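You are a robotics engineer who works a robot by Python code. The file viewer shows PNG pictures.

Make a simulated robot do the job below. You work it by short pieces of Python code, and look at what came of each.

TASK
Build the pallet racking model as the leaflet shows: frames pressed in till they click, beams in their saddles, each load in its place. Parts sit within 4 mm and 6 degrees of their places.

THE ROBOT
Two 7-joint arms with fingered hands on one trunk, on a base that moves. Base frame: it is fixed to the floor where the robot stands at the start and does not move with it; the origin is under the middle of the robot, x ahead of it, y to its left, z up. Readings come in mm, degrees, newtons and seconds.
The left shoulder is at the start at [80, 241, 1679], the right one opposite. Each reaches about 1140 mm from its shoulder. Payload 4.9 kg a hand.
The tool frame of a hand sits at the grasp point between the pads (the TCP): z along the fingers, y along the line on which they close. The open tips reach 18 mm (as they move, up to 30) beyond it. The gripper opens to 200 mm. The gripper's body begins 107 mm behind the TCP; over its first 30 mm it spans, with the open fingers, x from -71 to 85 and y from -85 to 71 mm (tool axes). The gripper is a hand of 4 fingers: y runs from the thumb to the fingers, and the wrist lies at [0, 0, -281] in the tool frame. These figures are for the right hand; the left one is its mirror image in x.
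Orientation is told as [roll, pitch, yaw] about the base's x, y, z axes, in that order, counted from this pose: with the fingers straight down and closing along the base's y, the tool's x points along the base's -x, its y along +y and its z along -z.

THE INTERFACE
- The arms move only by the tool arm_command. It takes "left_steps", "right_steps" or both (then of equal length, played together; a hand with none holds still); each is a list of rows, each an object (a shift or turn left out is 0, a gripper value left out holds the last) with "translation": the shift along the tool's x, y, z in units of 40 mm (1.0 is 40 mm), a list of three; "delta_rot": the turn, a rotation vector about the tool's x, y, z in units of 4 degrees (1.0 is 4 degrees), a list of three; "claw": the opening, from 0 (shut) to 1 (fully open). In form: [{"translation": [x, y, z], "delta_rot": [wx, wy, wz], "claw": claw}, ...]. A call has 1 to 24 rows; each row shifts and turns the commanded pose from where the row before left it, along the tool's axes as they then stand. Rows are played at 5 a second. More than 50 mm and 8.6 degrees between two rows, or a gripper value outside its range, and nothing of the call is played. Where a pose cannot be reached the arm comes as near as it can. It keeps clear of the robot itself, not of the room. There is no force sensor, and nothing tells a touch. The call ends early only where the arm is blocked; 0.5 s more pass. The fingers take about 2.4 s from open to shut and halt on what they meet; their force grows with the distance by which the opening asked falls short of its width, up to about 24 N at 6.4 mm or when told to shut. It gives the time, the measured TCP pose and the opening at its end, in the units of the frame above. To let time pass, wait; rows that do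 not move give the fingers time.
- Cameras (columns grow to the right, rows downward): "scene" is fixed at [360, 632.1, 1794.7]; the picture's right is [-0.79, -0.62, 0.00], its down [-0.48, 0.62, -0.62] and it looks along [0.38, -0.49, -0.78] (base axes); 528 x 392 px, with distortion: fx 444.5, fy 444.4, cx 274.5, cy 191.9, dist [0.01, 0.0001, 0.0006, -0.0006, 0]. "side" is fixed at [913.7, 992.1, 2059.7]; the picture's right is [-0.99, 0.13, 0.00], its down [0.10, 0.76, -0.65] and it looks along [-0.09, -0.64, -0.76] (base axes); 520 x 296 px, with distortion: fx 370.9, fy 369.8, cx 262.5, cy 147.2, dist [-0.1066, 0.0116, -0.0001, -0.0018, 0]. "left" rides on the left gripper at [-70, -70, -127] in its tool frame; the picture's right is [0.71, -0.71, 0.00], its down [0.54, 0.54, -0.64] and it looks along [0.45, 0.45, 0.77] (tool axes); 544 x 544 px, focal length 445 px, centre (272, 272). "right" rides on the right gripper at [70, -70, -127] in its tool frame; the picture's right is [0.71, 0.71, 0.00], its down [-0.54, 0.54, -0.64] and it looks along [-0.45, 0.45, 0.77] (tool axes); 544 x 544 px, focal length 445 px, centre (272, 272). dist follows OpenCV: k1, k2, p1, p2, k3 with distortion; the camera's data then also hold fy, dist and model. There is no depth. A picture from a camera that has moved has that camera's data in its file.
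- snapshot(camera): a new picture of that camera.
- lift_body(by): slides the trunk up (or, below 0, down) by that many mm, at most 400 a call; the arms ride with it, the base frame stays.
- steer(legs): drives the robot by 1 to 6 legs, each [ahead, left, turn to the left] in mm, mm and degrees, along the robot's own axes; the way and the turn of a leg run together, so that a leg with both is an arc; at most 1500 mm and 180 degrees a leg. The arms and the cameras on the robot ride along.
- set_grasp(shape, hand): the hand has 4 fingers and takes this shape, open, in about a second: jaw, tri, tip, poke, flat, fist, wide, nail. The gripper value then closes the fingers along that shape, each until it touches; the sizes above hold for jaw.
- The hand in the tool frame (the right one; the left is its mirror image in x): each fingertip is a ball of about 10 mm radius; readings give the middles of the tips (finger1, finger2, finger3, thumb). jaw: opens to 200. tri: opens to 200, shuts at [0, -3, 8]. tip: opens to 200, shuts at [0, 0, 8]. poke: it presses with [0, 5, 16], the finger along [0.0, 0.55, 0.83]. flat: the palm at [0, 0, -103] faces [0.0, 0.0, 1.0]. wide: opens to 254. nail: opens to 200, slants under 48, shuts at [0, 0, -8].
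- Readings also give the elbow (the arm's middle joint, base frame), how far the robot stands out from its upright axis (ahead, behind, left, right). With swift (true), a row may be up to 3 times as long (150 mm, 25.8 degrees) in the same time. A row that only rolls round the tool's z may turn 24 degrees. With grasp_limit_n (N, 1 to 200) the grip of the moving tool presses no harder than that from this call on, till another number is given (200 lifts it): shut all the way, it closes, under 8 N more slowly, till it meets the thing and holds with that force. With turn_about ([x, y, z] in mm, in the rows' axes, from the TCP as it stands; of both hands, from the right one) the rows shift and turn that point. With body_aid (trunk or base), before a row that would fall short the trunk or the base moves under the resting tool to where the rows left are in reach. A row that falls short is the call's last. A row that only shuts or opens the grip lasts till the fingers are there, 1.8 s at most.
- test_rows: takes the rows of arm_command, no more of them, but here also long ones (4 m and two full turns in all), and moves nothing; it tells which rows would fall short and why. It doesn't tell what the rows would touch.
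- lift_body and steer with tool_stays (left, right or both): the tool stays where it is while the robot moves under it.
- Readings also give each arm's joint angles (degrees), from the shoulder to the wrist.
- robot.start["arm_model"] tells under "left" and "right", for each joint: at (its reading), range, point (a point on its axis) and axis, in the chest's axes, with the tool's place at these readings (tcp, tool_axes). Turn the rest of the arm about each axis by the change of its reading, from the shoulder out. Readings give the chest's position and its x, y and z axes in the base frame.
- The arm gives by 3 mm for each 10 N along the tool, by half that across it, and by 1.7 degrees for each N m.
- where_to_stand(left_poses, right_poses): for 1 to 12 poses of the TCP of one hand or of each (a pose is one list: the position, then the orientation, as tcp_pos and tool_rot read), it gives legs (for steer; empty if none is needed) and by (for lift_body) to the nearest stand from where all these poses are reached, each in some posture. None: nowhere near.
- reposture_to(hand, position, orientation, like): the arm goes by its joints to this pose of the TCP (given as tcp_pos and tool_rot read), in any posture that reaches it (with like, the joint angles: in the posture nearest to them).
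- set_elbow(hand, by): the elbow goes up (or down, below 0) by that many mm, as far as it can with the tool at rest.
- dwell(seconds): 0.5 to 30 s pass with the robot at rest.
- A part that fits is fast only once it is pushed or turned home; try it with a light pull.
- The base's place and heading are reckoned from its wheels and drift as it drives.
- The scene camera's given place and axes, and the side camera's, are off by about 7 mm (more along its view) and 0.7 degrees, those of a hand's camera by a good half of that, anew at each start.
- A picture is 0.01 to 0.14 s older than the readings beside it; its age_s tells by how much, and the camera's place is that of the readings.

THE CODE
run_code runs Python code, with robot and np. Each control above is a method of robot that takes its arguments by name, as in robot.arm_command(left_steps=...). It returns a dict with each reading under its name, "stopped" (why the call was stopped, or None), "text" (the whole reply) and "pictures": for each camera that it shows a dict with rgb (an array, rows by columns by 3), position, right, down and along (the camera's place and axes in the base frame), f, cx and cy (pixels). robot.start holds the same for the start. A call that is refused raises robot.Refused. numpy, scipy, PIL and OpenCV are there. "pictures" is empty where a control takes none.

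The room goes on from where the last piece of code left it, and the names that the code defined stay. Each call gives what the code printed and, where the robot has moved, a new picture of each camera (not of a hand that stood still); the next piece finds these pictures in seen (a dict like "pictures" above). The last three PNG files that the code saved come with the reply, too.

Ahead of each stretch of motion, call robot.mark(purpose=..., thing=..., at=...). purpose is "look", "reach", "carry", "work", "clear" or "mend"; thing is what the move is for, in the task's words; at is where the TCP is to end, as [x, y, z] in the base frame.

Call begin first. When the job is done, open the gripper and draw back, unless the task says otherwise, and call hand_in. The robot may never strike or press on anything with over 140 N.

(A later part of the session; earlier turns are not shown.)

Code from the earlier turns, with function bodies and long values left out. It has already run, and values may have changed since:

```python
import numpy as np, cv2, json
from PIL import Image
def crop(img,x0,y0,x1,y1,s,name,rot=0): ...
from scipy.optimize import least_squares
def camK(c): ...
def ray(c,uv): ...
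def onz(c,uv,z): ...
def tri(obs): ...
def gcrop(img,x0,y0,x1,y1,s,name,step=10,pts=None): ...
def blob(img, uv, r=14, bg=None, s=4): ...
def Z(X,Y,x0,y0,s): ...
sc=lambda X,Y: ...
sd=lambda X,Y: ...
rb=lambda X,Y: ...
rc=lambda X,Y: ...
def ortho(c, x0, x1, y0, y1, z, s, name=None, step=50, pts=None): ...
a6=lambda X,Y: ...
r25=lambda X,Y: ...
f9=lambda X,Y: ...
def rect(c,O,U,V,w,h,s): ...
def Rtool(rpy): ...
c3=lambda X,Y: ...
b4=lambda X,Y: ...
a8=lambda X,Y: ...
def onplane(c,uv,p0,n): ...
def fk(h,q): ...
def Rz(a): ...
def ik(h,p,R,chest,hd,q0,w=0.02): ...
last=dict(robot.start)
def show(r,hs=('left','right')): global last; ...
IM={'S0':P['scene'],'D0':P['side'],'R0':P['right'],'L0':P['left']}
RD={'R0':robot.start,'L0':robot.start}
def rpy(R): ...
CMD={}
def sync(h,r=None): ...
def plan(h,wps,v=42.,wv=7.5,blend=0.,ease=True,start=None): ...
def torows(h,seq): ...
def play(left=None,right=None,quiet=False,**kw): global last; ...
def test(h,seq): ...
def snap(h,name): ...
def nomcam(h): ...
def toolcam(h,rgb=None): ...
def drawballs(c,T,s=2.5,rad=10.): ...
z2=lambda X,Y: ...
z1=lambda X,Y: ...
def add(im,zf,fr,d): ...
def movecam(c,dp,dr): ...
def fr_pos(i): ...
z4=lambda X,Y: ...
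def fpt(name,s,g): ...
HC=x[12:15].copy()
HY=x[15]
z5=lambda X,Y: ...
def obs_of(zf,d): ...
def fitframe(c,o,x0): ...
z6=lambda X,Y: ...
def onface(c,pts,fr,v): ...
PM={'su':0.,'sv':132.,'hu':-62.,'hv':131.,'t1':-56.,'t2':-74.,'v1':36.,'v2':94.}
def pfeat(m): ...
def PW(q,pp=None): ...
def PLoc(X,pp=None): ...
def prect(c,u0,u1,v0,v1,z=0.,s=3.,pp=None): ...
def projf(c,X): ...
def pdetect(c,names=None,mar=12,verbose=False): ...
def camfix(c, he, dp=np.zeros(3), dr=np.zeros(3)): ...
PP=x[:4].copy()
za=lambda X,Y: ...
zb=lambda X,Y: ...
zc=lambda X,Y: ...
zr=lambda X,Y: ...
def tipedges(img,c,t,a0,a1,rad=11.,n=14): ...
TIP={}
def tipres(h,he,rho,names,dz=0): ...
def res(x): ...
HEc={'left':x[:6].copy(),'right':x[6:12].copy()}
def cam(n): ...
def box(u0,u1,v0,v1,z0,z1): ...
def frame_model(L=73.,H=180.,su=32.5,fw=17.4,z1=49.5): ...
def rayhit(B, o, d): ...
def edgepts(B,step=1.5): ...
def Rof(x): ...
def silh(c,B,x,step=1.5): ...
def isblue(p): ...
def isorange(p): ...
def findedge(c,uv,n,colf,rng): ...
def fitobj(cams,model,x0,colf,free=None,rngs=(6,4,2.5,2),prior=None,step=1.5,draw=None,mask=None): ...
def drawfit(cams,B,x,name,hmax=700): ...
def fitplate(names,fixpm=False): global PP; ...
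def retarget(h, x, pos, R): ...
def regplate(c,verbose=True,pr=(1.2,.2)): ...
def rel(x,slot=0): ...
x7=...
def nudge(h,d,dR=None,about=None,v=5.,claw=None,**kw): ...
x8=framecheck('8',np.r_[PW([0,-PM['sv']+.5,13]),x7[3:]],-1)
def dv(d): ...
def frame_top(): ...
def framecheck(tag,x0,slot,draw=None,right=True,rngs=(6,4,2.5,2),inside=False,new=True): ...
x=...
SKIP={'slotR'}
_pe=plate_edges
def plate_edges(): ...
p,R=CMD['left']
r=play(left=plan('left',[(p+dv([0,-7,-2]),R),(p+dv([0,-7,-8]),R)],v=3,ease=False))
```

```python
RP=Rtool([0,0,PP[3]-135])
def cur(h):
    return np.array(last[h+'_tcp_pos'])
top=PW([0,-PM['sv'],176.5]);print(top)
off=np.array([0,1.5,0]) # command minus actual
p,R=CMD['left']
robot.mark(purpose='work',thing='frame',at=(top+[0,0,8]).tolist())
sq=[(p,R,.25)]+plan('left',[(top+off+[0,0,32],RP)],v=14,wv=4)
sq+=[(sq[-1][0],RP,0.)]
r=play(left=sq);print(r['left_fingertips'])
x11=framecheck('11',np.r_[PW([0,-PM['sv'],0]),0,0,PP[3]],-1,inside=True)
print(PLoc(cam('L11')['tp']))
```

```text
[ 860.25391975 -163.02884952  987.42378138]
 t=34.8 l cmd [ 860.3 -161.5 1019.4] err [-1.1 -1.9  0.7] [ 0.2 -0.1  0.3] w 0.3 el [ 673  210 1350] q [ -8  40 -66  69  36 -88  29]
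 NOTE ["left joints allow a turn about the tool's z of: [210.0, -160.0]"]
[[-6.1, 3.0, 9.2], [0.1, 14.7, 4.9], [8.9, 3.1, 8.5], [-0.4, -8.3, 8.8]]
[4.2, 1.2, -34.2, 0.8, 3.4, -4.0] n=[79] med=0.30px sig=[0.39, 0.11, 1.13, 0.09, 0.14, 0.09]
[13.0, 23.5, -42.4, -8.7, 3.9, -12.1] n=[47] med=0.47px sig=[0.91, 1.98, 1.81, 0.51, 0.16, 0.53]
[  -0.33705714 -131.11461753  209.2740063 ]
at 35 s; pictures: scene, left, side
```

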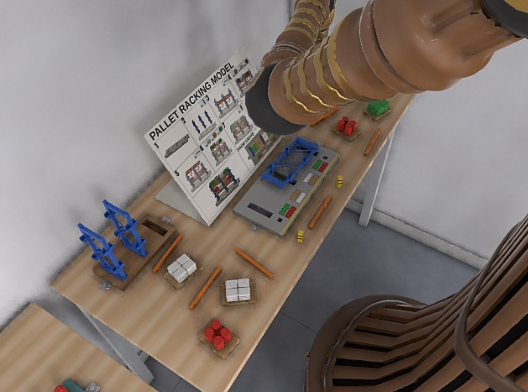

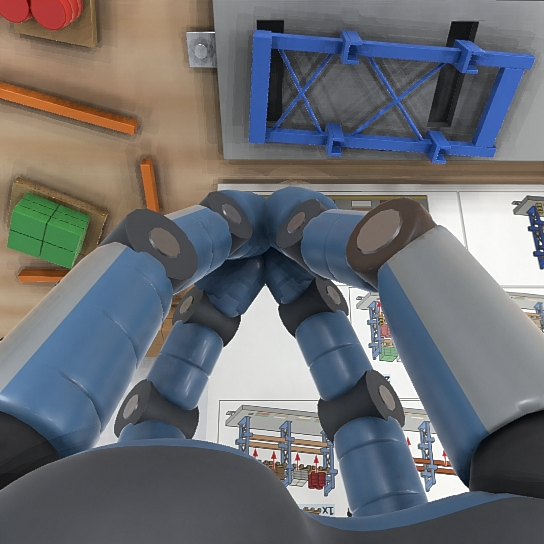

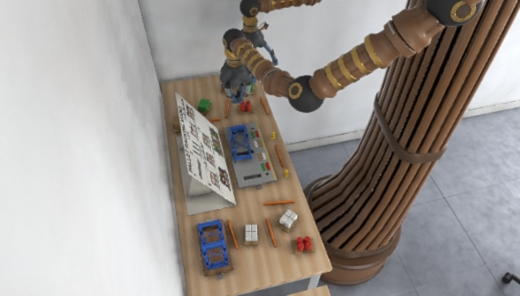

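```python
SKIP={'slotR','slotM'}
cl=cam('L11');cr=cam('R11')
print(PLoc(onz(cl,[[251,32],[249,142],[535,56],[494,156]],PP[2]+18)).round(1))
x0=np.r_[PW([3,-130,14]),-90,0,PP[3]-5]
for cs in([cl],[cr],[cl,cr]):
    xl,info=fitobj(cs,frame_model,x0,isblue,rngs=(14,10,6,4,2.5,2),draw='a.png');print(rel(xl),info)
xs,info=fitobj([cl],frame_model,np.r_[xl,73,180,32.5,17.4,49.5],isblue,rngs=(3,2,2),prior=[30,30,.3,30,30,30,3,3,3,3,3]);print(rel(xs),info)
gcrop(IM['L11']['rgb'],240,15,390,170,6,'b.png')
```

```text
[[ -32.5 -144.4   18. ]
 [  42.4 -147.6   18. ]
 [ -19.2   45.4   18. ]
 [  52.5   41.4   18. ]]
[5.6, -135.6, 12.7, -90.1, 0.2, -3.9] n=[714] med=0.23px sig=[0.07, 0.04, 0.25, 0.08, 0.09, 0.03]
[3.8, -136.3, 13.7, -90.8, 0.4, -4.3] n=[543] med=0.22px sig=[0.18, 0.32, 0.41, 0.09, 0.12, 0.05]
[5.9, -135.0, 11.2, -90.0, -0.3, -4.0] n=[751, 545] med=0.51px sig=[0.05, 0.06, 0.13, 0.04, 0.08, 0.02]
[5.8, -135.7, 12.1, -89.9, -0.0, -3.9, 73.0, 180.2, 32.5, 17.1, 49.8] n=[712] med=0.23px sig=[0.19, 0.05, 0.58, 0.13, 0.14, 0.04, 0.12, 0.23, 0.07, 0.63, 0.15]
at 35 s; pictures: a.png, b.png
```

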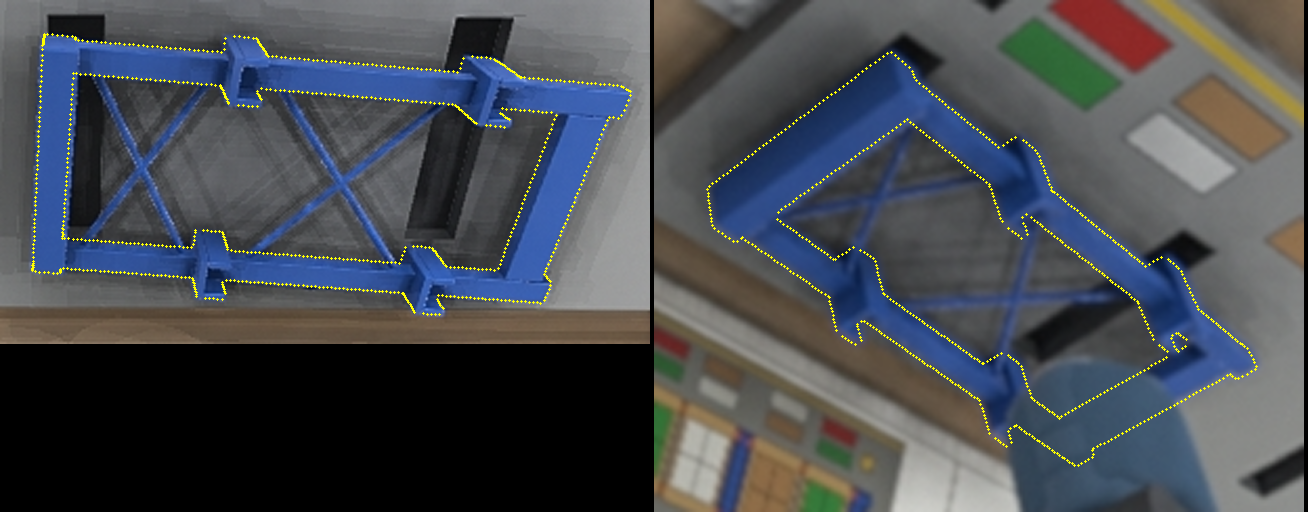

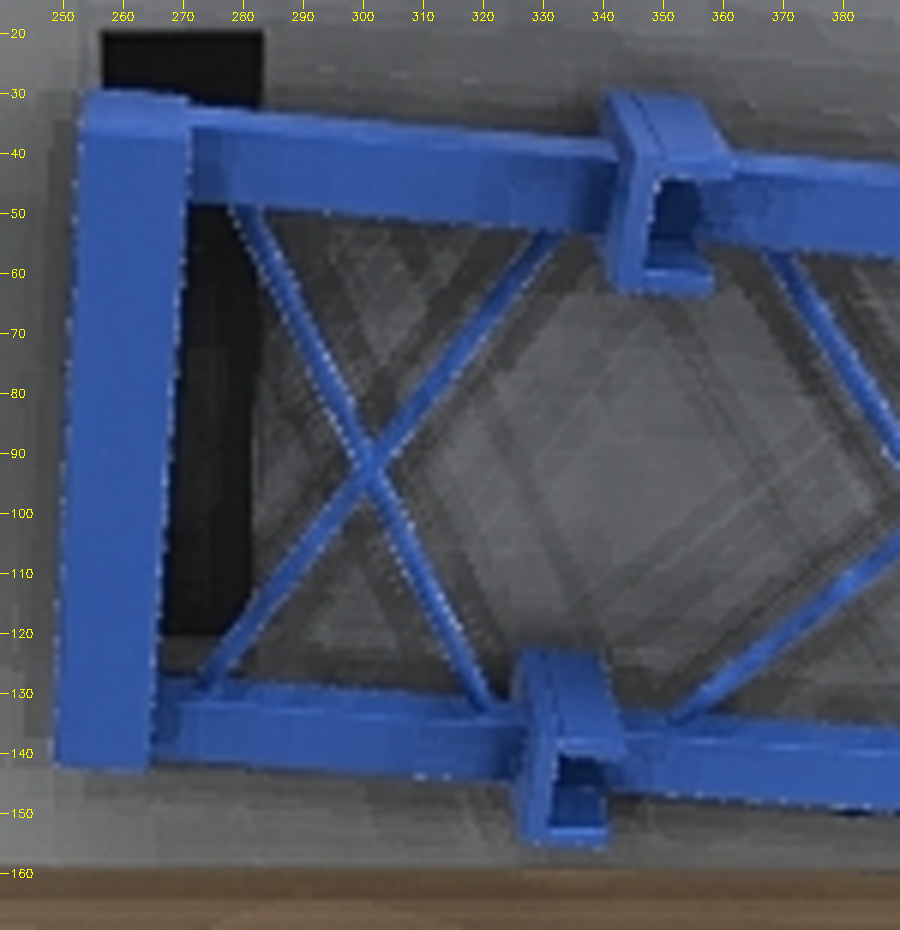

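```python
def frame_model(L=73.,H=180.2,su=32.5,fw=17.4,z1=49.7):
    B=[box(-L/2,L/2,-fw/2,fw/2,-10.3,0),box(-L/2,-L/2+8,-4,4,0,H),box(L/2-8,L/2,-4,4,0,H),box(-L/2+8,L/2-8,-4,4,H-17.8,H-4)]
    for s in(-1,1):
        for zb in(z1,z1+80):
            u=s*su;B+=[box(u-7,u+7,-14,14,zb,zb+4),box(u-7,u-5,-14,14,zb+4,zb+10),box(u+5,u+7,-14,14,zb+4,zb+10)]
    return np.array(B)
ct=camfix(toolcam('left'),HEc['left'])
# left hand: picture-right near finger is the thumb (-y), picture-left near finger is finger1 (-x)
for nm,pts in(('r110',{'f3d':(468,400),'f2d':(86,400)}),('r69',{'f1d':(65,77),'thd':(450,105),'f3d':(425,367),'f2d':(116,366)}),('r34.6',{'f1d':(164,147),'f1m':(69,172),'thd':(362,170),'thm':(481,164),'f2d':(158,326),'f3d':(385,326),'f2m':(108,423),'f3m':(428,418)}),('r10',{'f1d':(230,215),'f1m':(154,233),'thd':(297,224),'thm':(381,231),'f2d':(186,304),'f2m':(130,405),'f3d':(335,294),'f3m':(389,398)})):
    o=[]
    for k,uv in pts.items():
        ax={'f1':[-1,0,0],'th':[0,-1,0],'f2':[0,1,0],'f3':[1,0,0]}[k[:2]];ax=np.array(ax,float)
        n=np.array([0,-1.,0]) if ax[0] else np.array([-1.,0,0])
        X=onplane(ct,uv,n*12,n)[0];o.append((k,round(X@ax),round(X[2])))
    print(nm,o)
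```

```text
r110 [('f3d', 110, -17), ('f2d', 94, -25)]
r69 [('f1d', 81, -20), ('thd', 73, -22), ('f3d', 75, -18), ('f2d', 75, -18)]
r34.6 [('f1d', 53, -15), ('f1m', 68, -50), ('thd', 47, -20), ('thm', 71, -50), ('f2d', 48, -14), ('f3d', 50, -13), ('f2m', 65, -47), ('f3m', 64, -46)]
r10 [('f1d', 28, -22), ('f1m', 48, -50), ('thd', 23, -21), ('thm', 47, -49), ('f2d', 31, -15), ('f2m', 53, -46), ('f3d', 19, -18), ('f3m', 40, -50)]
at 35 s; pictures: none, as the robot has not moved
```

```python
robot.mark(purpose='mend',thing='fallen frame',at=PW([17.2,29,22]).tolist())
r=robot.set_grasp(shape='tip',hand='right');last=r
print(r['right_fingertips'],r['right_grip_width'],r['right_tcp_pos'],CMD['right'][0])
HC[2]+=4.0
fB=fr_pos(1);print(fB)
xl[2]=PP[2]+13.3;xl[3]=-90;xl[4]=0
gp=xl[:3]+Rof(xl)@np.array([0,0,166.]);print(PLoc(gp))
RG=Rtool([0,0,xl[5]-90])
RB=Rtool([0,0,HY-135])
sl=plan('left',[([835,150,1060],RB,.55),([fB[0]-40,fB[1],1045],RB)],v=42,blend=1)
sr=[(CMD['right'][0],CMD['right'][1],None)]*4+plan('right',[([800,-130,960],Rtool([0,0,-60]),.5),(gp+[0,0,60],RG)],v=34,wv=6,blend=1)
print(len(sl),len(sr))
r=play(left=sl,right=sr);print(r['right_fingertips'])
snap('right','R12');snap('left','L12')
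```

```text
[[144.2, 0.4, -11.4], [0.5, 108.5, 7.7], [-144.3, -0.3, -10.9], [-0.2, -109.6, 8.2]] 199.9 [779.2, -371.9, 1030.6] [ 780. -370. 1030.]
[1007.52893365  388.3833383   808.69767148]
[17.33192515 30.5943625  13.3       ]
16 20
 t=41.3 l cmd [ 967.5  388.4 1045. ] err [-1.7  0.3  0.9] [ 0.1 -0.1  0.4] w 109.7 el [ 566  512 1334] q [ 58  39 -80  86  38 -93 -17]
 t=41.3 r cmd [8.583e+02 2.000e-01 8.842e+02] err [-1.  -1.2  1.1] [ 0.  -0.3  0.2] w 99.7 el [ 448  -37 1261] q [ 100  -20 -100   78  -20  -82    0]
 NOTE ["left joints allow a turn about the tool's z of: [170.0, -210.0]", "right joints allow a turn about the tool's z of: [190.0, -170.0]"]
[[146.0, 0.3, -12.9], [-0.5, 60.2, 7.8], [-146.3, 0.1, -12.8], [0.2, -59.7, 8.0]]
at 41 s; pictures: scene, right, left, side
```

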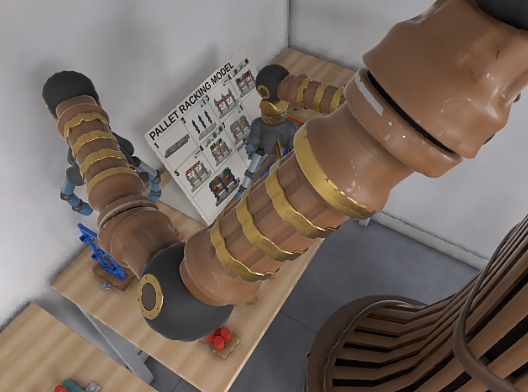

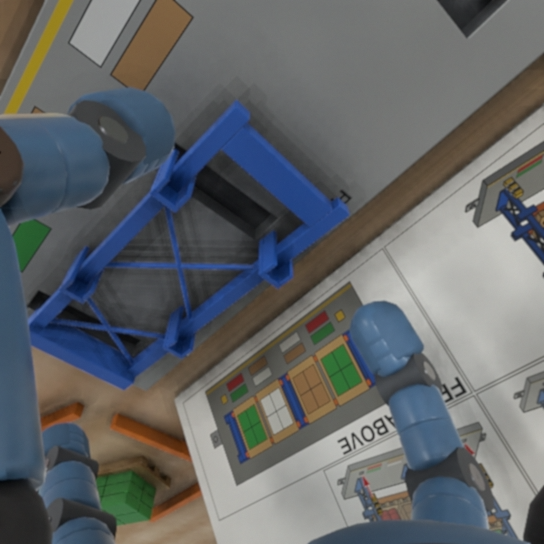

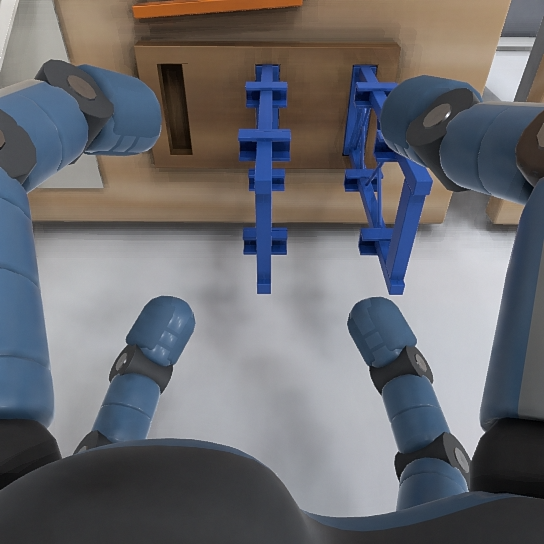

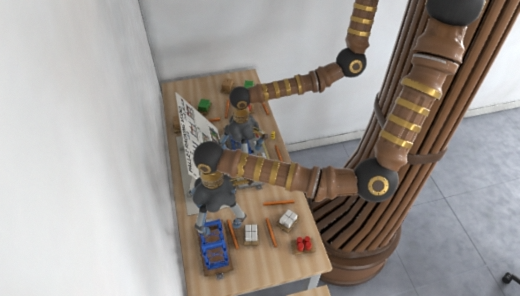

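```python
c=toolcam('right',IM['R12']['rgb']);cc=camfix(c,HEc['right'])
TIP['R12']=[]
im=cv2.resize(c['rgb'],None,fx=2,fy=2,interpolation=cv2.INTER_CUBIC).copy()
for t,(a0,a1) in(([0,59.9,8],(160,320)),([0,-59.9,8],(-60,60))):
    t=np.array(t,float);e=tipedges(c['rgb'],cc,t,a0,a1);TIP['R12'].append((t,e))
    for p_ in e: cv2.circle(im,tuple(np.round((p_+.5)*2-.5).astype(int)),2,(255,255,0),-1)
Image.fromarray(im[130:760,150:900]).save('a.png')
def res(x): return np.r_[tipres('left',x[:6],x[12],['L0','L2','L4']),tipres('right',x[6:12],x[12],['R','R12']),x[:6]/[3,3,6,.3,.3,.3],x[6:12]/[3,3,6,.3,.3,.3]]
s_=least_squares(res,np.r_[HEc['left'],HEc['right'],11.5],loss='cauchy');x=s_.x
print(x[:6].round(2),x[6:12].round(2),x[12],np.median(abs(s_.fun)))
c=cam('R12');print(c['tp'])
y,info=fitobj([c],frame_model,xl,isblue,rngs=(12,8,4,2.5,2));print(rel(y),info)
print(PLoc(y[:3]+Rof(y)@[0,0,166.]))
HEc2={'left':x[:6].copy(),'right':x[6:12].copy()}
HEo=HEc;HEc=HEc2;c=cam('R12')
y2,info=fitobj([c],frame_model,xl,isblue,rngs=(12,8,4,2.5,2));print(rel(y2),info)
print(PLoc(y2[:3]+Rof(y2)@[0,0,166.]),PLoc(c['tp']));HEc=HEo
```

```text
[ 0.46  2.82 -1.68  0.21 -0.03 -0.13] [-2.58 -2.97  4.3  -0.06  0.06  0.05] 11.576160967045935 0.9509833860679806
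[857.58982579  -1.01221814 885.10801559]
[5.1, -137.3, 12.5, -89.3, -0.1, -3.9] n=[602] med=0.23px sig=[0.04, 0.05, 0.06, 0.03, 0.07, 0.02]
[16.22212398 28.33638576 14.44602224]
[5.4, -137.6, 12.2, -89.4, -0.2, -3.8] n=[601] med=0.23px sig=[0.04, 0.05, 0.06, 0.03, 0.07, 0.02]
[16.33149494 28.01208371 14.0689417 ] [16.4543644  29.49167584 74.1842342 ]
at 41 s; pictures: a.png
```

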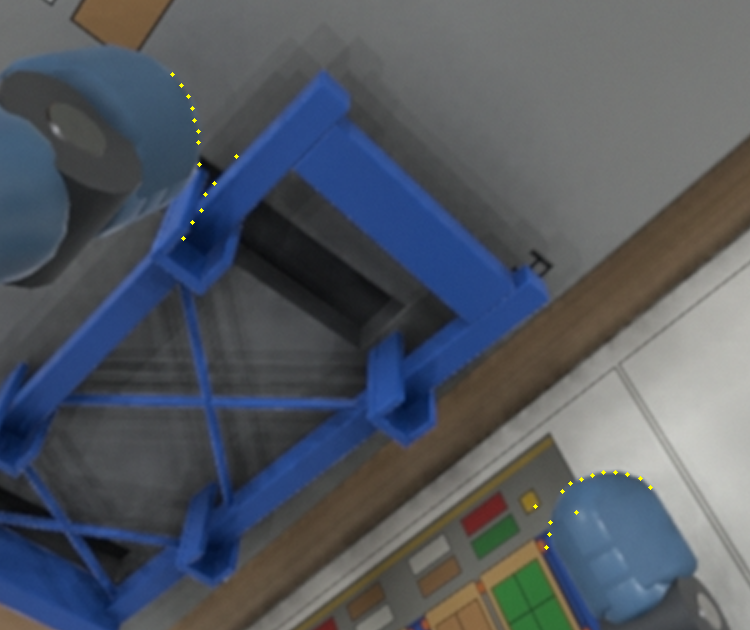

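```python
HEc=HEc2
p,R=CMD['right'];g=p+dv([-.2,-1.3,-52])
sq=plan('right',[(g,R,.46)],v=16)+[(g,R,None),(g,R,0.)]
r=play(right=sq,grasp_limit_n=3);print(r['right_fingertips'])
snap('right','R13');c=cam('R13')
y,info=fitobj([c],frame_model,y2,isblue,rngs=(8,4,2.5,2));print(rel(y),info)
def inhand(c,x):
    Rr=c['tR'].T@Rof(x);return np.r_[(Rof(x).T@(c['tp']+c['tR']@[0,0,8.]-x[:3]))].round(1)
print('pinch in frame',inhand(c,y))
```

```text
t=44.1 r cmd [858.3  -1.1 832.2] err [-0.4 -0.2  2.4] [-0.1 -0.1  0.2] w 67.7 el [ 468  -23 1273] q [105 -24 -97  68 -25 -73  -3]
 NOTE ["right joints allow a turn about the tool's z of: [180.0, -170.0]"]
[[138.0, 0.0, -6.4], [0.0, 45.9, 8.2], [-137.9, 0.2, -6.3], [0.2, -42.5, 10.2]]
[4.4, -138.2, 13.6, -89.7, -0.0, -4.8] n=[448] med=0.31px sig=[0.07, 0.05, 0.12, 0.04, 0.08, 0.02]
pinch in frame [ -2.   -0.6 167.1]
at 44 s; pictures: scene, right, side
```

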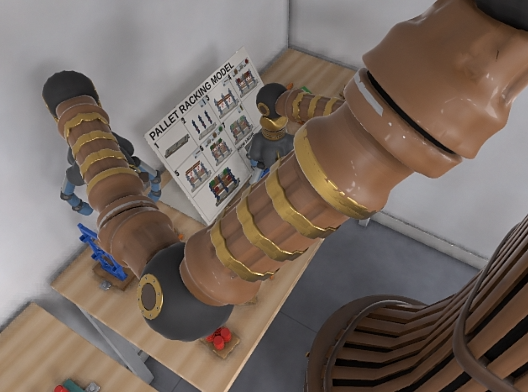

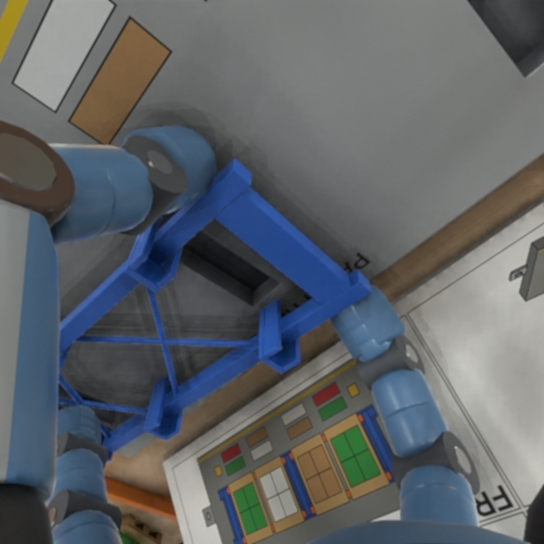

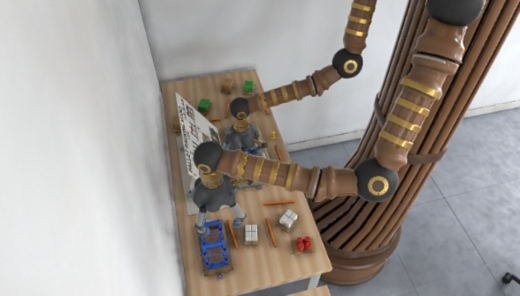

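```python
cc=camfix(toolcam('right',IM['R13']['rgb']),HEc['right'])
im=drawballs(cc,np.array(last['right_fingertips']),4)
Image.fromarray(im[400:1560,400:1720]).save('a.png')
for t in last['right_fingertips']: print((Rof(y).T@(c['tp']+c['tR']@t-y[:3])).round(1))
```

```text
[ -4.4 -14.  305.2]
[ 43.9  -0.5 167.9]
[  0.6 -16.   29.4]
[-44.5   1.6 166.6]
at 44 s; pictures: a.png
```

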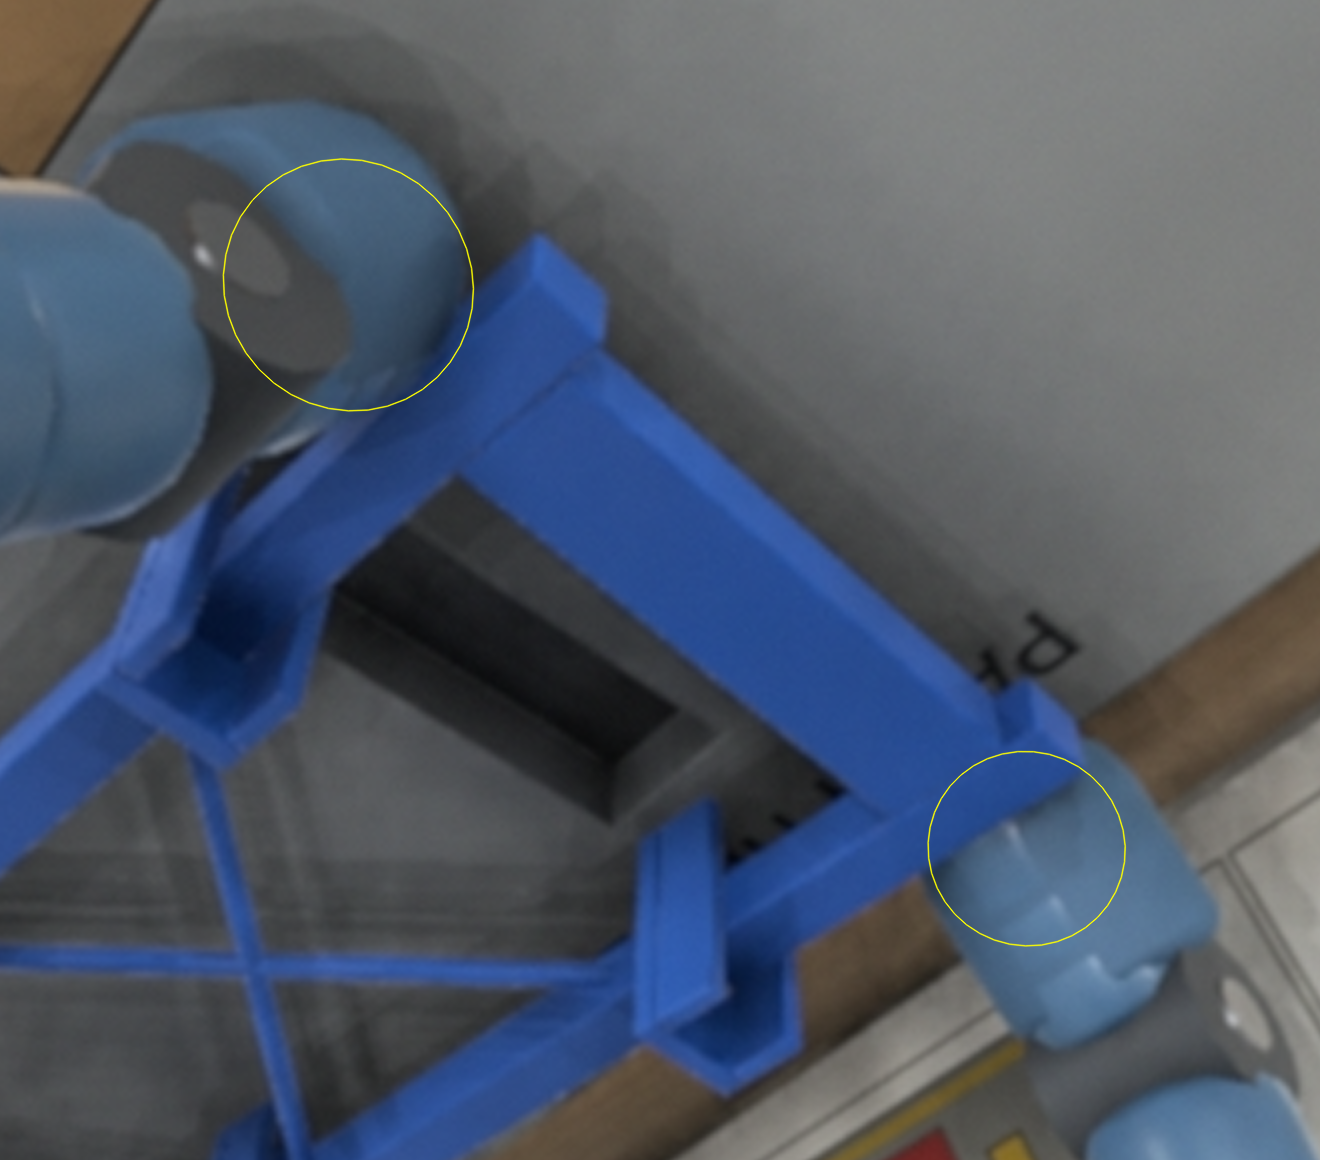

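```python
p,R=CMD['right'];ev=Rz(y[5])@np.array([0,1.,0]);ez=np.array([0,0,1.])
arc=lambda th:p+177*(np.cos(np.radians(th))-1)*ev+177*np.sin(np.radians(th))*ez
ths=[2,6,12,19,26,33,40,46,50]
r=play(right=[(arc(t),R,None) for t in ths]);print(r['right_fingertips'])
snap('right','R14')
```

```text
t=46.3 r cmd [860.5 -64.3 967.8] err [-1.9  0.6  1.4] [ 0.  -0.3  0.3] w 66.5 el [ 438  -35 1261] q [ 96 -21 -92  94 -21 -94  -9]
 NOTE ["right joints allow a turn about the tool's z of: [200.0, -170.0]"]
[[132.3, 0.2, -3.2], [0.0, 45.7, 9.0], [-131.7, -0.1, -2.2], [0.2, -42.5, 10.2]]
at 46 s; pictures: scene, right, side
```

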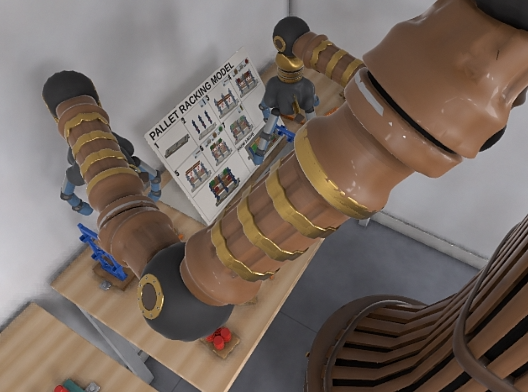

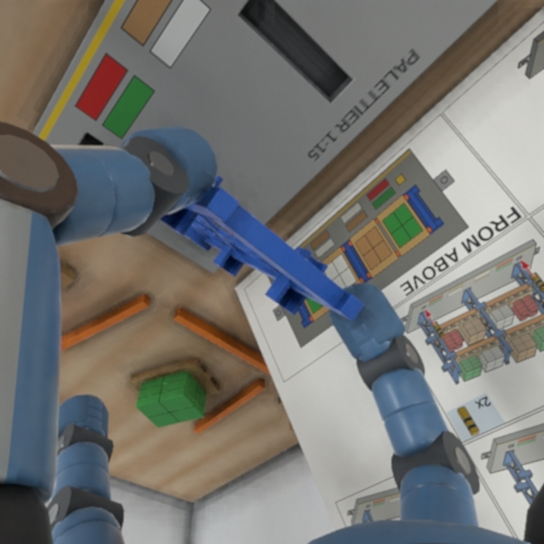

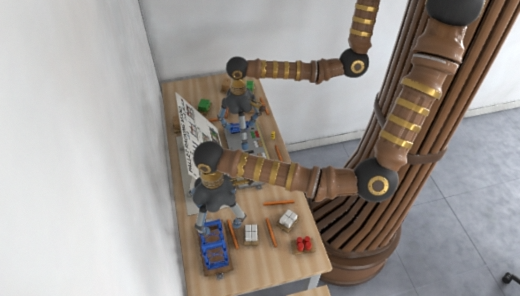

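```python
def guess(c,roll,yaw,along=167.):
    x=np.r_[0,0,0,roll,0,yaw];x[:3]=c['tp']+c['tR']@[0,1.5,9.]-Rof(x)@[0,0,along];return x
c=cam('R14')
for ro in(-46,-40,-34):
    y,info=fitobj([c],frame_model,guess(c,ro,2.0),isblue,rngs=(10,8,4,2.5,2),draw='a.png' if ro==-40 else None);print(rel(y),info,inhand(c,y))
```

```text
[15.4, -139.6, 9.7, -37.3, -3.2, -2.9] n=[95] med=0.39px sig=[0.86, 0.21, 0.41, 0.06, 0.28, 0.19] [ -2.6  -1.3 176.4]
[5.4, -133.3, 11.4, -35.4, 0.6, -3.9] n=[252] med=0.35px sig=[0.14, 0.13, 0.19, 0.03, 0.06, 0.05] [ -3.4   1.1 171.2]
[5.4, -133.3, 11.4, -35.4, 0.6, -3.9] n=[254] med=0.35px sig=[0.14, 0.13, 0.19, 0.03, 0.06, 0.05] [ -3.4   1.1 171.2]
at 46 s; pictures: a.png
```

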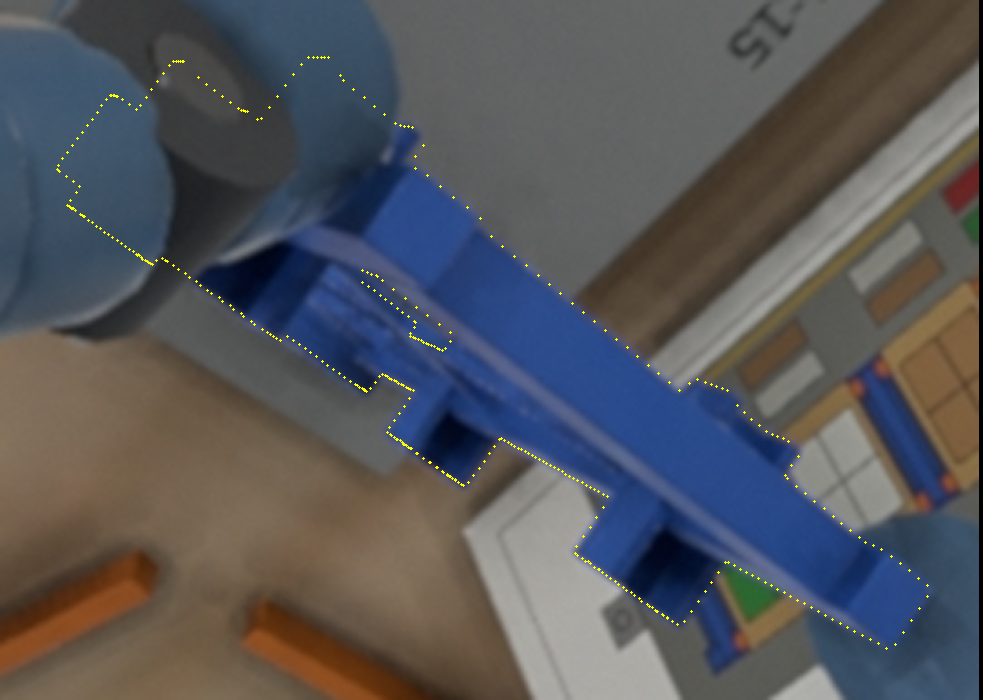

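```python
p,R=CMD['right'];pin=PLoc(c['tp']+c['tR']@[0,0,8.]);print(pin)
def at(u,v,z): return p+dv(np.array([u,v,z])-pin)
R2=Rz(3.9)@R
wp=[]
for ph,k in((31,.05),(25,.2),(18,.4),(11,.6),(4,.8)):
    a=np.radians(ph-2.7);wp.append((at(pin[0]*(1-k)-2*k,-132.2+181.5*np.sin(a),-1+181.5*np.cos(a)+2*k),Rz(3.9*k)@R,None))
wp+=[(at(-2,-138,185),R2,None),(at(-2,-135,191),R2,None)]
r=play(right=wp,grasp_limit_n=4.5);print(r['right_fingertips'])
snap('right','R15');c=cam('R15')
for ro in(-14,-7,0):
    y,info=fitobj([c],frame_model,guess(c,ro,PP[3],172),isblue,rngs=(12,8,4,2.5,2),draw='a.png' if ro==-7 else None);print(rel(y,-1),info,inhand(c,y))
```

```text
[ 10.22329812 -33.26809606 150.32415425]
 t=48.1 r cmd [ 860.3 -166.8 1008.5] err [-1.2  0.8 -0.7] [ 0.  -0.1 -0.1] w 68.1 el [ 450  -74 1249] q [ 104  -16  -93  101  -17 -101  -21]
 NOTE ["right joints allow a turn about the tool's z of: [210.0, -150.0]"]
[[124.9, -0.4, 1.7], [0.5, 44.5, 7.9], [-123.2, 0.1, 1.6], [0.1, -43.2, 8.0]]
[-1.0, -46.6, 25.5, -14.4, 0.4, 0.2] n=[74] med=0.32px sig=[0.23, 0.4, 0.39, 0.13, 0.1, 0.09] [ -1.4   0.8 169.1]
[-0.6, -47.2, 22.8, -14.1, 1.1, -0.0] n=[67] med=0.24px sig=[0.25, 1.48, 0.59, 0.52, 0.08, 0.08] [ -4.2   1.6 171.8]
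[-4.5, -44.2, 23.6, -13.4, 2.1, -0.5] n=[64] med=0.28px sig=[0.45, 1.17, 0.44, 0.39, 0.12, 0.1] [ -3.4   1.2 170.4]
at 48 s; pictures: scene, right, side, a.png
```

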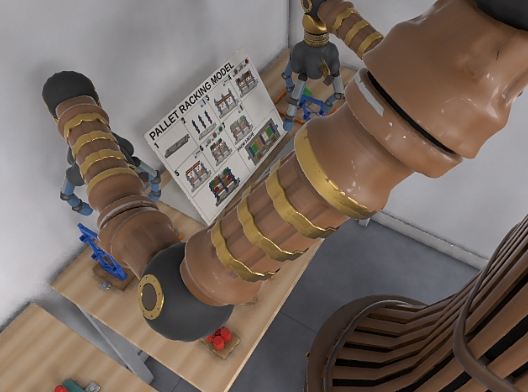

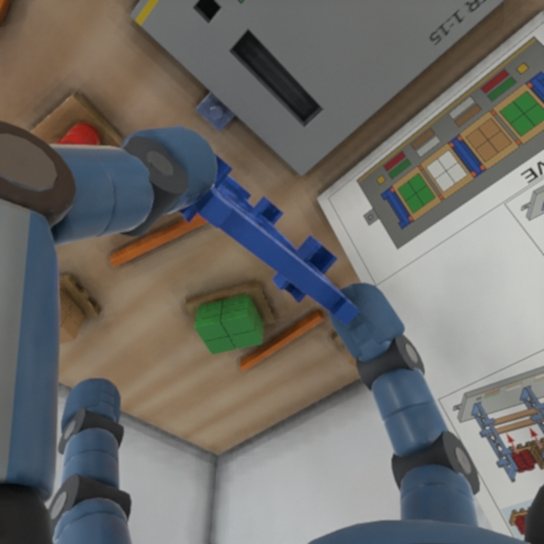

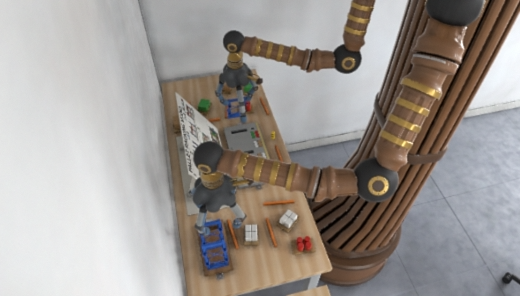

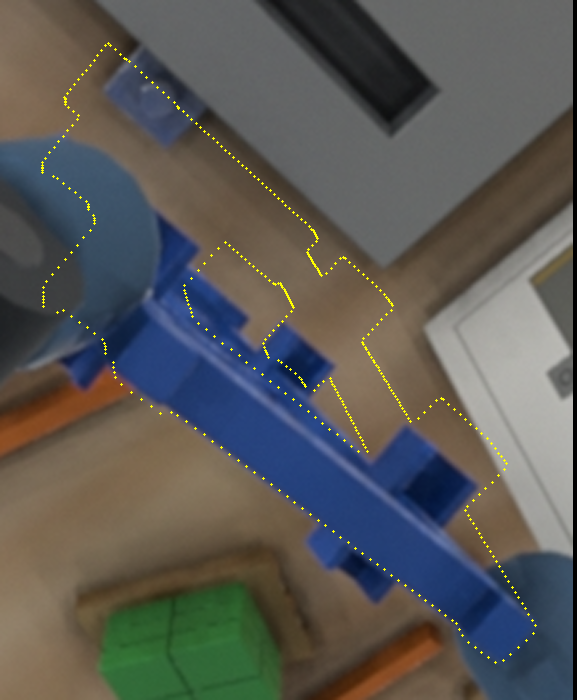

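```python
c=regplate(cam('R15'))
for ro in(-22,-26,-30):
    y,info=fitobj([c],frame_model,guess(cam('R15'),ro,PP[3],172),isblue,rngs=(10,8,4,2.5,2),draw='a.png' if ro==-26 else None);print(rel(y,-1),info,inhand(cam('R15'),y))
```

```text
plate not seen
[-0.5, -74.7, 33.0, -23.7, 0.7, -0.2] n=[274] med=0.26px sig=[0.15, 0.1, 0.23, 0.03, 0.06, 0.05] [ -3.3   2.2 171.4]
[-0.5, -74.7, 33.0, -23.7, 0.7, -0.2] n=[274] med=0.26px sig=[0.15, 0.1, 0.23, 0.03, 0.06, 0.05] [ -3.3   2.2 171.4]
[-0.6, -89.6, 41.4, -30.0, -1.6, -3.9] n=[141] med=0.41px sig=[0.47, 0.16, 0.25, 0.05, 0.17, 0.1] [-2.600e+00  1.000e-01  1.708e+02]
at 48 s; pictures: a.png
```

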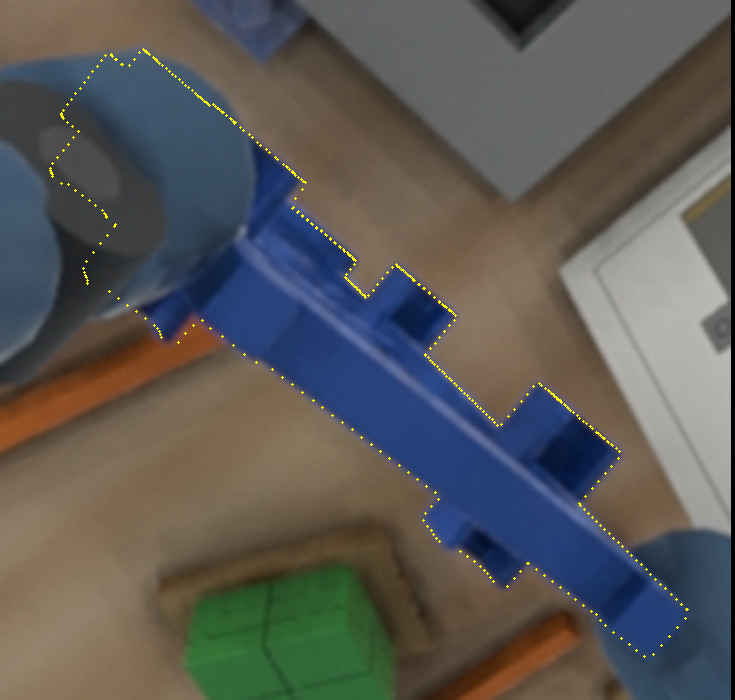

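```python
SKIP={'slotR'}
y,info=fitobj([c],frame_model,guess(cam('R15'),-23.7,PP[3],172),isblue,rngs=(4,2.5,2))
p1,R1=retarget('right',y,PW([0,-PM['sv'],17]),Rz(PP[3]));print(p1,rpy(R1))
r=play(right=plan('right',[(p1,R1)],v=10,wv=4));print(r['right_fingertips'])
snap('right','R16');c0=cam('R16');c=regplate(c0)
y,info=fitobj([c],frame_model,np.r_[PW([0,-PM['sv'],17]),0,0,PP[3]],isblue,rngs=(8,4,2.5,2),draw='a.png');print(rel(y,-1),info,inhand(c0,y))
```

```text
[ 857.54741599 -164.4781994  1007.76889149] [  0.95793802  23.65636115 -83.02119066]
 t=48.8 r cmd [ 857.5 -164.5 1007.8] err [-0.3 -2.3  0.3] [-19.6  -1.7  -0.2] w 68.1 el [ 460  -66 1255] q [ 106  -18  -90  101  -15 -102  -25]
 NOTE ['right hand out of reach, approached as far as the arm can: row 3 (row 3: joint 1 at its end (1 is at the shoulder); short by 0.0 mm and 4.0 degrees)', "right joints allow a turn about the tool's z of: [200.0, -150.0]"]
[[124.9, -0.4, 1.7], [0.5, 44.5, 7.9], [-123.2, 0.1, 1.6], [0.1, -43.2, 8.0]]
  reg n=31 [0.83, 0.61, -0.42, 0.12, -0.12, -0.0, -0.32] med 0.28
[-0.8, 7.3, 24.7, 2.4, -1.3, -1.0] n=[39] med=0.39px sig=[0.91, 1.85, 0.37, 0.61, 0.34, 0.21] [  1.4  -4.3 164.8]
at 49 s; pictures: scene, right, side, a.png
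```

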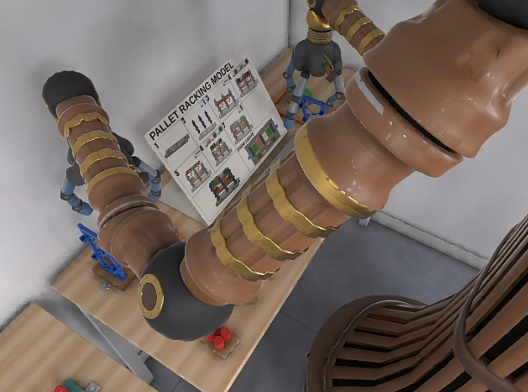

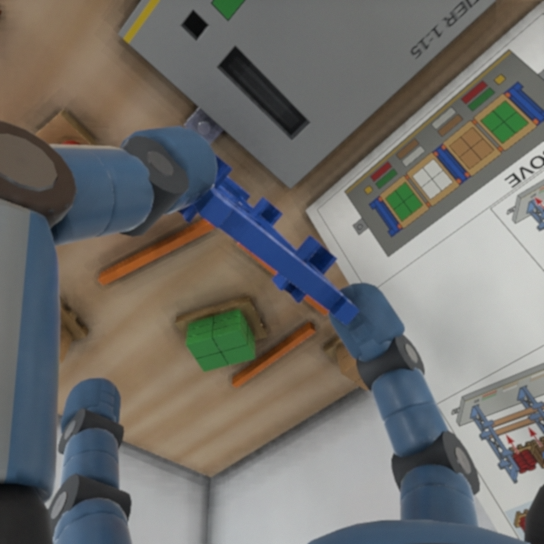

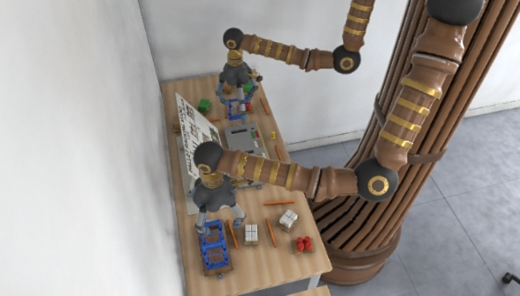

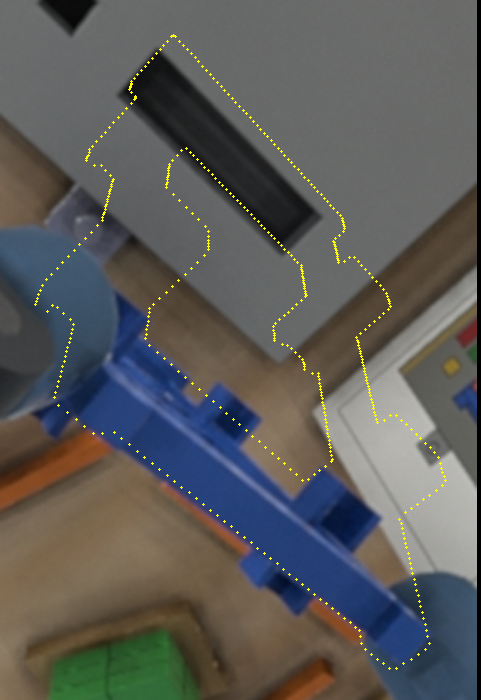

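```python
r=robot.set_elbow(hand='right',by=110);show(r,['right'])
print([l for l in r['text'].split('\n') if l.split(':')[0] not in robot.start])
```

```text
t=49.5 stop=None
 right p=[857.5, -166.9, 1008.5] r=[0.4, 4.0, -83.3] w=68.1 el=[463, -50, 1259] q=[106, -21, -88, 101, -17, -101, -28]
['right hand out of reach, approached as far as the arm can: row 1']
at 49 s; pictures: scene, side
```

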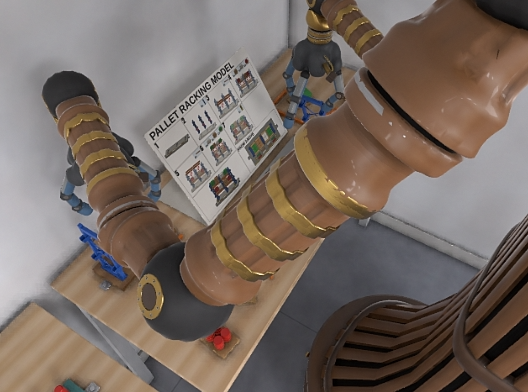

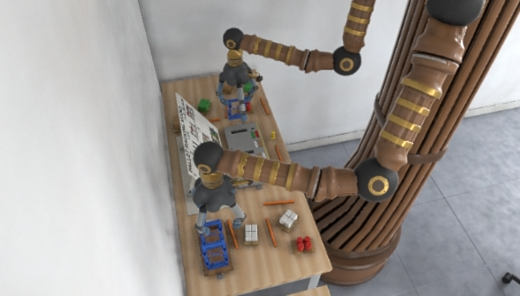

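```python
sync('right')
ch=np.array(last['chest position']);q0=np.array(last['right_joint angles'])
def wfk(h,q,ch=None):
    ch=np.array(last['chest position']) if ch is None else ch;A=np.array(last['chest axes']).T
    p,R,pts=fk(h,q);return ch+A@p,A@R,ch+pts@A.T
print(wfk('right',q0)[0],last['right_tcp_pos'])
pt=p1+[-10,0,25]
for qs in([60,35,-90,100,32,-99,20],[90,20,-110,100,20,-90,0],[40,40,-60,100,40,-100,20],[30,15,-30,100,15,-100,0]):
    q,e,el=ik('right',pt,R1,ch,0,np.array(qs,float),w=.3)
    q,e,el=ik('right',pt,R1,ch,0,q,w=.001)
    print(q.round(),round(e,2),el.round())
    print('   ',[(PLoc(wfk('right',q0+(q-q0)*t)[0]).round().astype(int).tolist(),rpy(wfk('right',q0+(q-q0)*t)[1]).round().astype(int).tolist()) for t in(.25,.5,.75)])
```

```text
[ 852.45982226 -167.89116292 1010.2898126 ] [857.5, -166.9, 1008.5]
[ 81.  24. -91.  99.  48. -94.  10.] 0.0 [ 451. -361. 1270.]
    [([-10, -134, 181], [4, 8, -82]), ([-13, -134, 179], [5, 13, -82]), ([-15, -134, 192], [4, 18, -82])]
[ 81.  20. -88.  99.  44. -96.   7.] 0.0 [ 447. -337. 1260.]
    [([-14, -132, 181], [3, 8, -83]), ([-17, -133, 178], [4, 13, -82]), ([-18, -134, 191], [3, 18, -82])]
[  61.    7.  -54.   99.   30. -106.   -6.] 0.0 [ 447. -237. 1237.]
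    [([-42, -124, 170], [-1, 9, -84]), ([-57, -127, 164], [-2, 14, -84]), ([-47, -134, 181], [-1, 18, -84])]
[  35.    4.  -26.   99.   26. -107.   -9.] 0.0 [ 450. -215. 1236.]
    [([-66, -121, 157], [-3, 9, -84]), ([-88, -133, 148], [-5, 13, -85]), ([-68, -145, 170], [-3, 18, -85])]
at 49 s; pictures: none, as the robot has not moved
```

```python
c15=cam('R15');y15=fitobj([c15],frame_model,guess(c15,-23.7,PP[3],172),isblue,rngs=(4,2.5,2))[0]
Fp=c15['tR'].T@(y15[:3]-c15['tp']);FR=c15['tR'].T@Rof(y15)
pt=p1+[-8,0,55]
q,e,el=ik('right',pt,R1,ch,0,np.array([90,36,-105,100,55,-90,20.]),w=.3);q,e,el=ik('right',pt,R1,ch,0,q,w=.001);print(q.round(),el.round())
d0=np.array(last['right_tcp_pos'])-wfk('right',q0)[0]
for t in np.linspace(0,1,9):
    p_,R_,_=wfk('right',q0+(q-q0)*t);p_=p_+d0*(1-t)
    cs=np.array([[a,b,-10.3] for a in(-36.5,36.5) for b in(-8.7,8.7)])@(R_@FR).T+p_+R_@Fp
    print(round(t,2),PLoc(p_).round(),PLoc(cs).min(0).round(),PLoc(cs).max(0).round())
```

```text
[ 78.  35. -97. 102.  57. -87.  19.] [ 473. -429. 1311.]
0.0 [  -3. -135.  198.] [ -37. -206.   15.] [  36. -190.   22.]
0.12 [  -0. -139.  189.] [ -25. -207.    5.] [  48. -190.   13.]
0.25 [   2. -141.  185.] [ -15. -204.   -2.] [  58. -187.    9.]
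0.38 [   2. -142.  185.] [  -9. -197.   -3.] [  63. -180.    9.]
0.5 [   2. -142.  190.] [  -8. -188.   -0.] [  65. -170.   12.]
0.62 [  -0. -141.  199.] [ -11. -177.    7.] [  62. -159.   18.]
0.75 [  -4. -139.  212.] [ -19. -165.   20.] [  54. -147.   28.]
0.88 [  -9. -136.  229.] [ -31. -153.   38.] [  42. -135.   42.]
1.0 [ -14. -134.  250.] [ -47. -142.   60.] [  26. -124.   61.]
at 49 s; pictures: none, as the robot has not moved
```

```python
p,R=CMD['right']
r=play(right=plan('right',[(p+[-20,0,42],R)],v=16))
ch=np.array(last['chest position']);q0=np.array(last['right_joint angles'])
pt=p1+[-10,0,50]
q,e,el=ik('right',pt,R1,ch,0,np.array([90,36,-105,100,55,-90,20.]),w=.3);q,e,el=ik('right',pt,R1,ch,0,q,w=.001)
d0=np.array(last['right_tcp_pos'])-wfk('right',q0)[0];lo=[]
for t in np.linspace(0,1,9):
    p_,R_,_=wfk('right',q0+(q-q0)*t);p_=p_+d0*(1-t)
    cs=np.array([[a,b,-10.3] for a in(-36.5,36.5) for b in(-8.7,8.7)])@(R_@FR).T+p_+R_@Fp
    lo.append(PLoc(cs)[:,2].min())
print(np.round(lo))
if min(lo)>12:
    r=robot.reposture_to(hand='right',position=pt.tolist(),orientation=rpy(R1).tolist(),like=q.tolist());show(r,['right']);print(r['right_fingertips'])
    CMD['right']=[pt.copy(),R1.copy()]
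```

```text
t=50.7 r cmd [ 837.5 -166.9 1050.5] err [-1.   0.  -0.5] [-0.   0.  -0.1] w 68.1 el [ 452  -48 1259] q [ 101  -20  -85  108  -17 -107  -28]
 NOTE ["right joints allow a turn about the tool's z of: [210.0, -160.0]"]
[57. 45. 36. 30. 27. 28. 32. 41. 55.]
Traceback (most recent call last):
  File "code55", line 14, in <module>
    r=robot.reposture_to(hand='right',position=pt.tolist(),orientation=rpy(R1).tolist(),like=q.tolist());show(r,['right']);print(r['right_fingertips'])
Refused: it found no way there; nothing moved
at 51 s; pictures: scene, right, side
```

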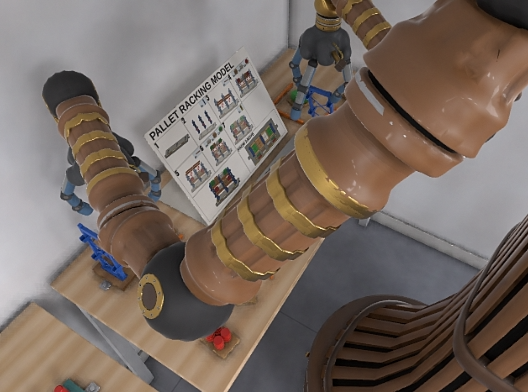

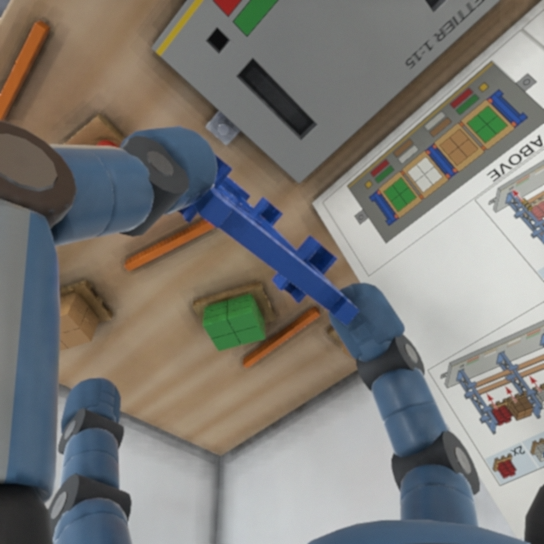

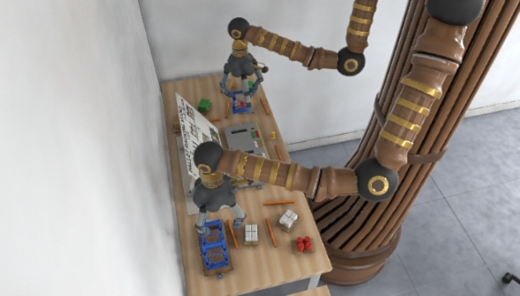

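```python
print(q.round(),e,el.round(),pt,rpy(R1))
t=test('right',plan('right',[(pt,R1)],v=20,wv=6));print(t)
t=test('right',plan('right',[(pt+[-70,0,-30],CMD['right'][1]),(pt+[-70,-40,-30],R1),(p1,R1)],v=30,wv=6));print(t)
```

```text
[ 79.  35. -98. 102.  57. -87.  18.] 8.600063044011952e-08 [ 470. -428. 1309.] [ 847.54741599 -164.4781994  1057.76889149] [  0.95793802  23.65636115 -83.02119066]
right hand would fall short: row 3, 4 (row 3: joint 1 at its end (1 is at the shoulder); short by 4.0 mm and 5.0 degrees; another posture of the arm reaches the last pose; with body_aid the robot looks for a place from which the rows are in reach)
right fingertips at the last pose, as now bent (base frame): [[833.0, -50.0, 1106.0], [891.0, -156.0, 1052.0], [861.0, -276.0, 1007.0], [804.0, -166.0, 1050.0]]
every row is in reach
right fingertips at the last pose, as now bent (base frame): [[843.0, -50.0, 1056.0], [901.0, -156.0, 1002.0], [871.0, -276.0, 957.0], [814.0, -166.0, 1000.0]]
at 51 s; pictures: scene, side
```

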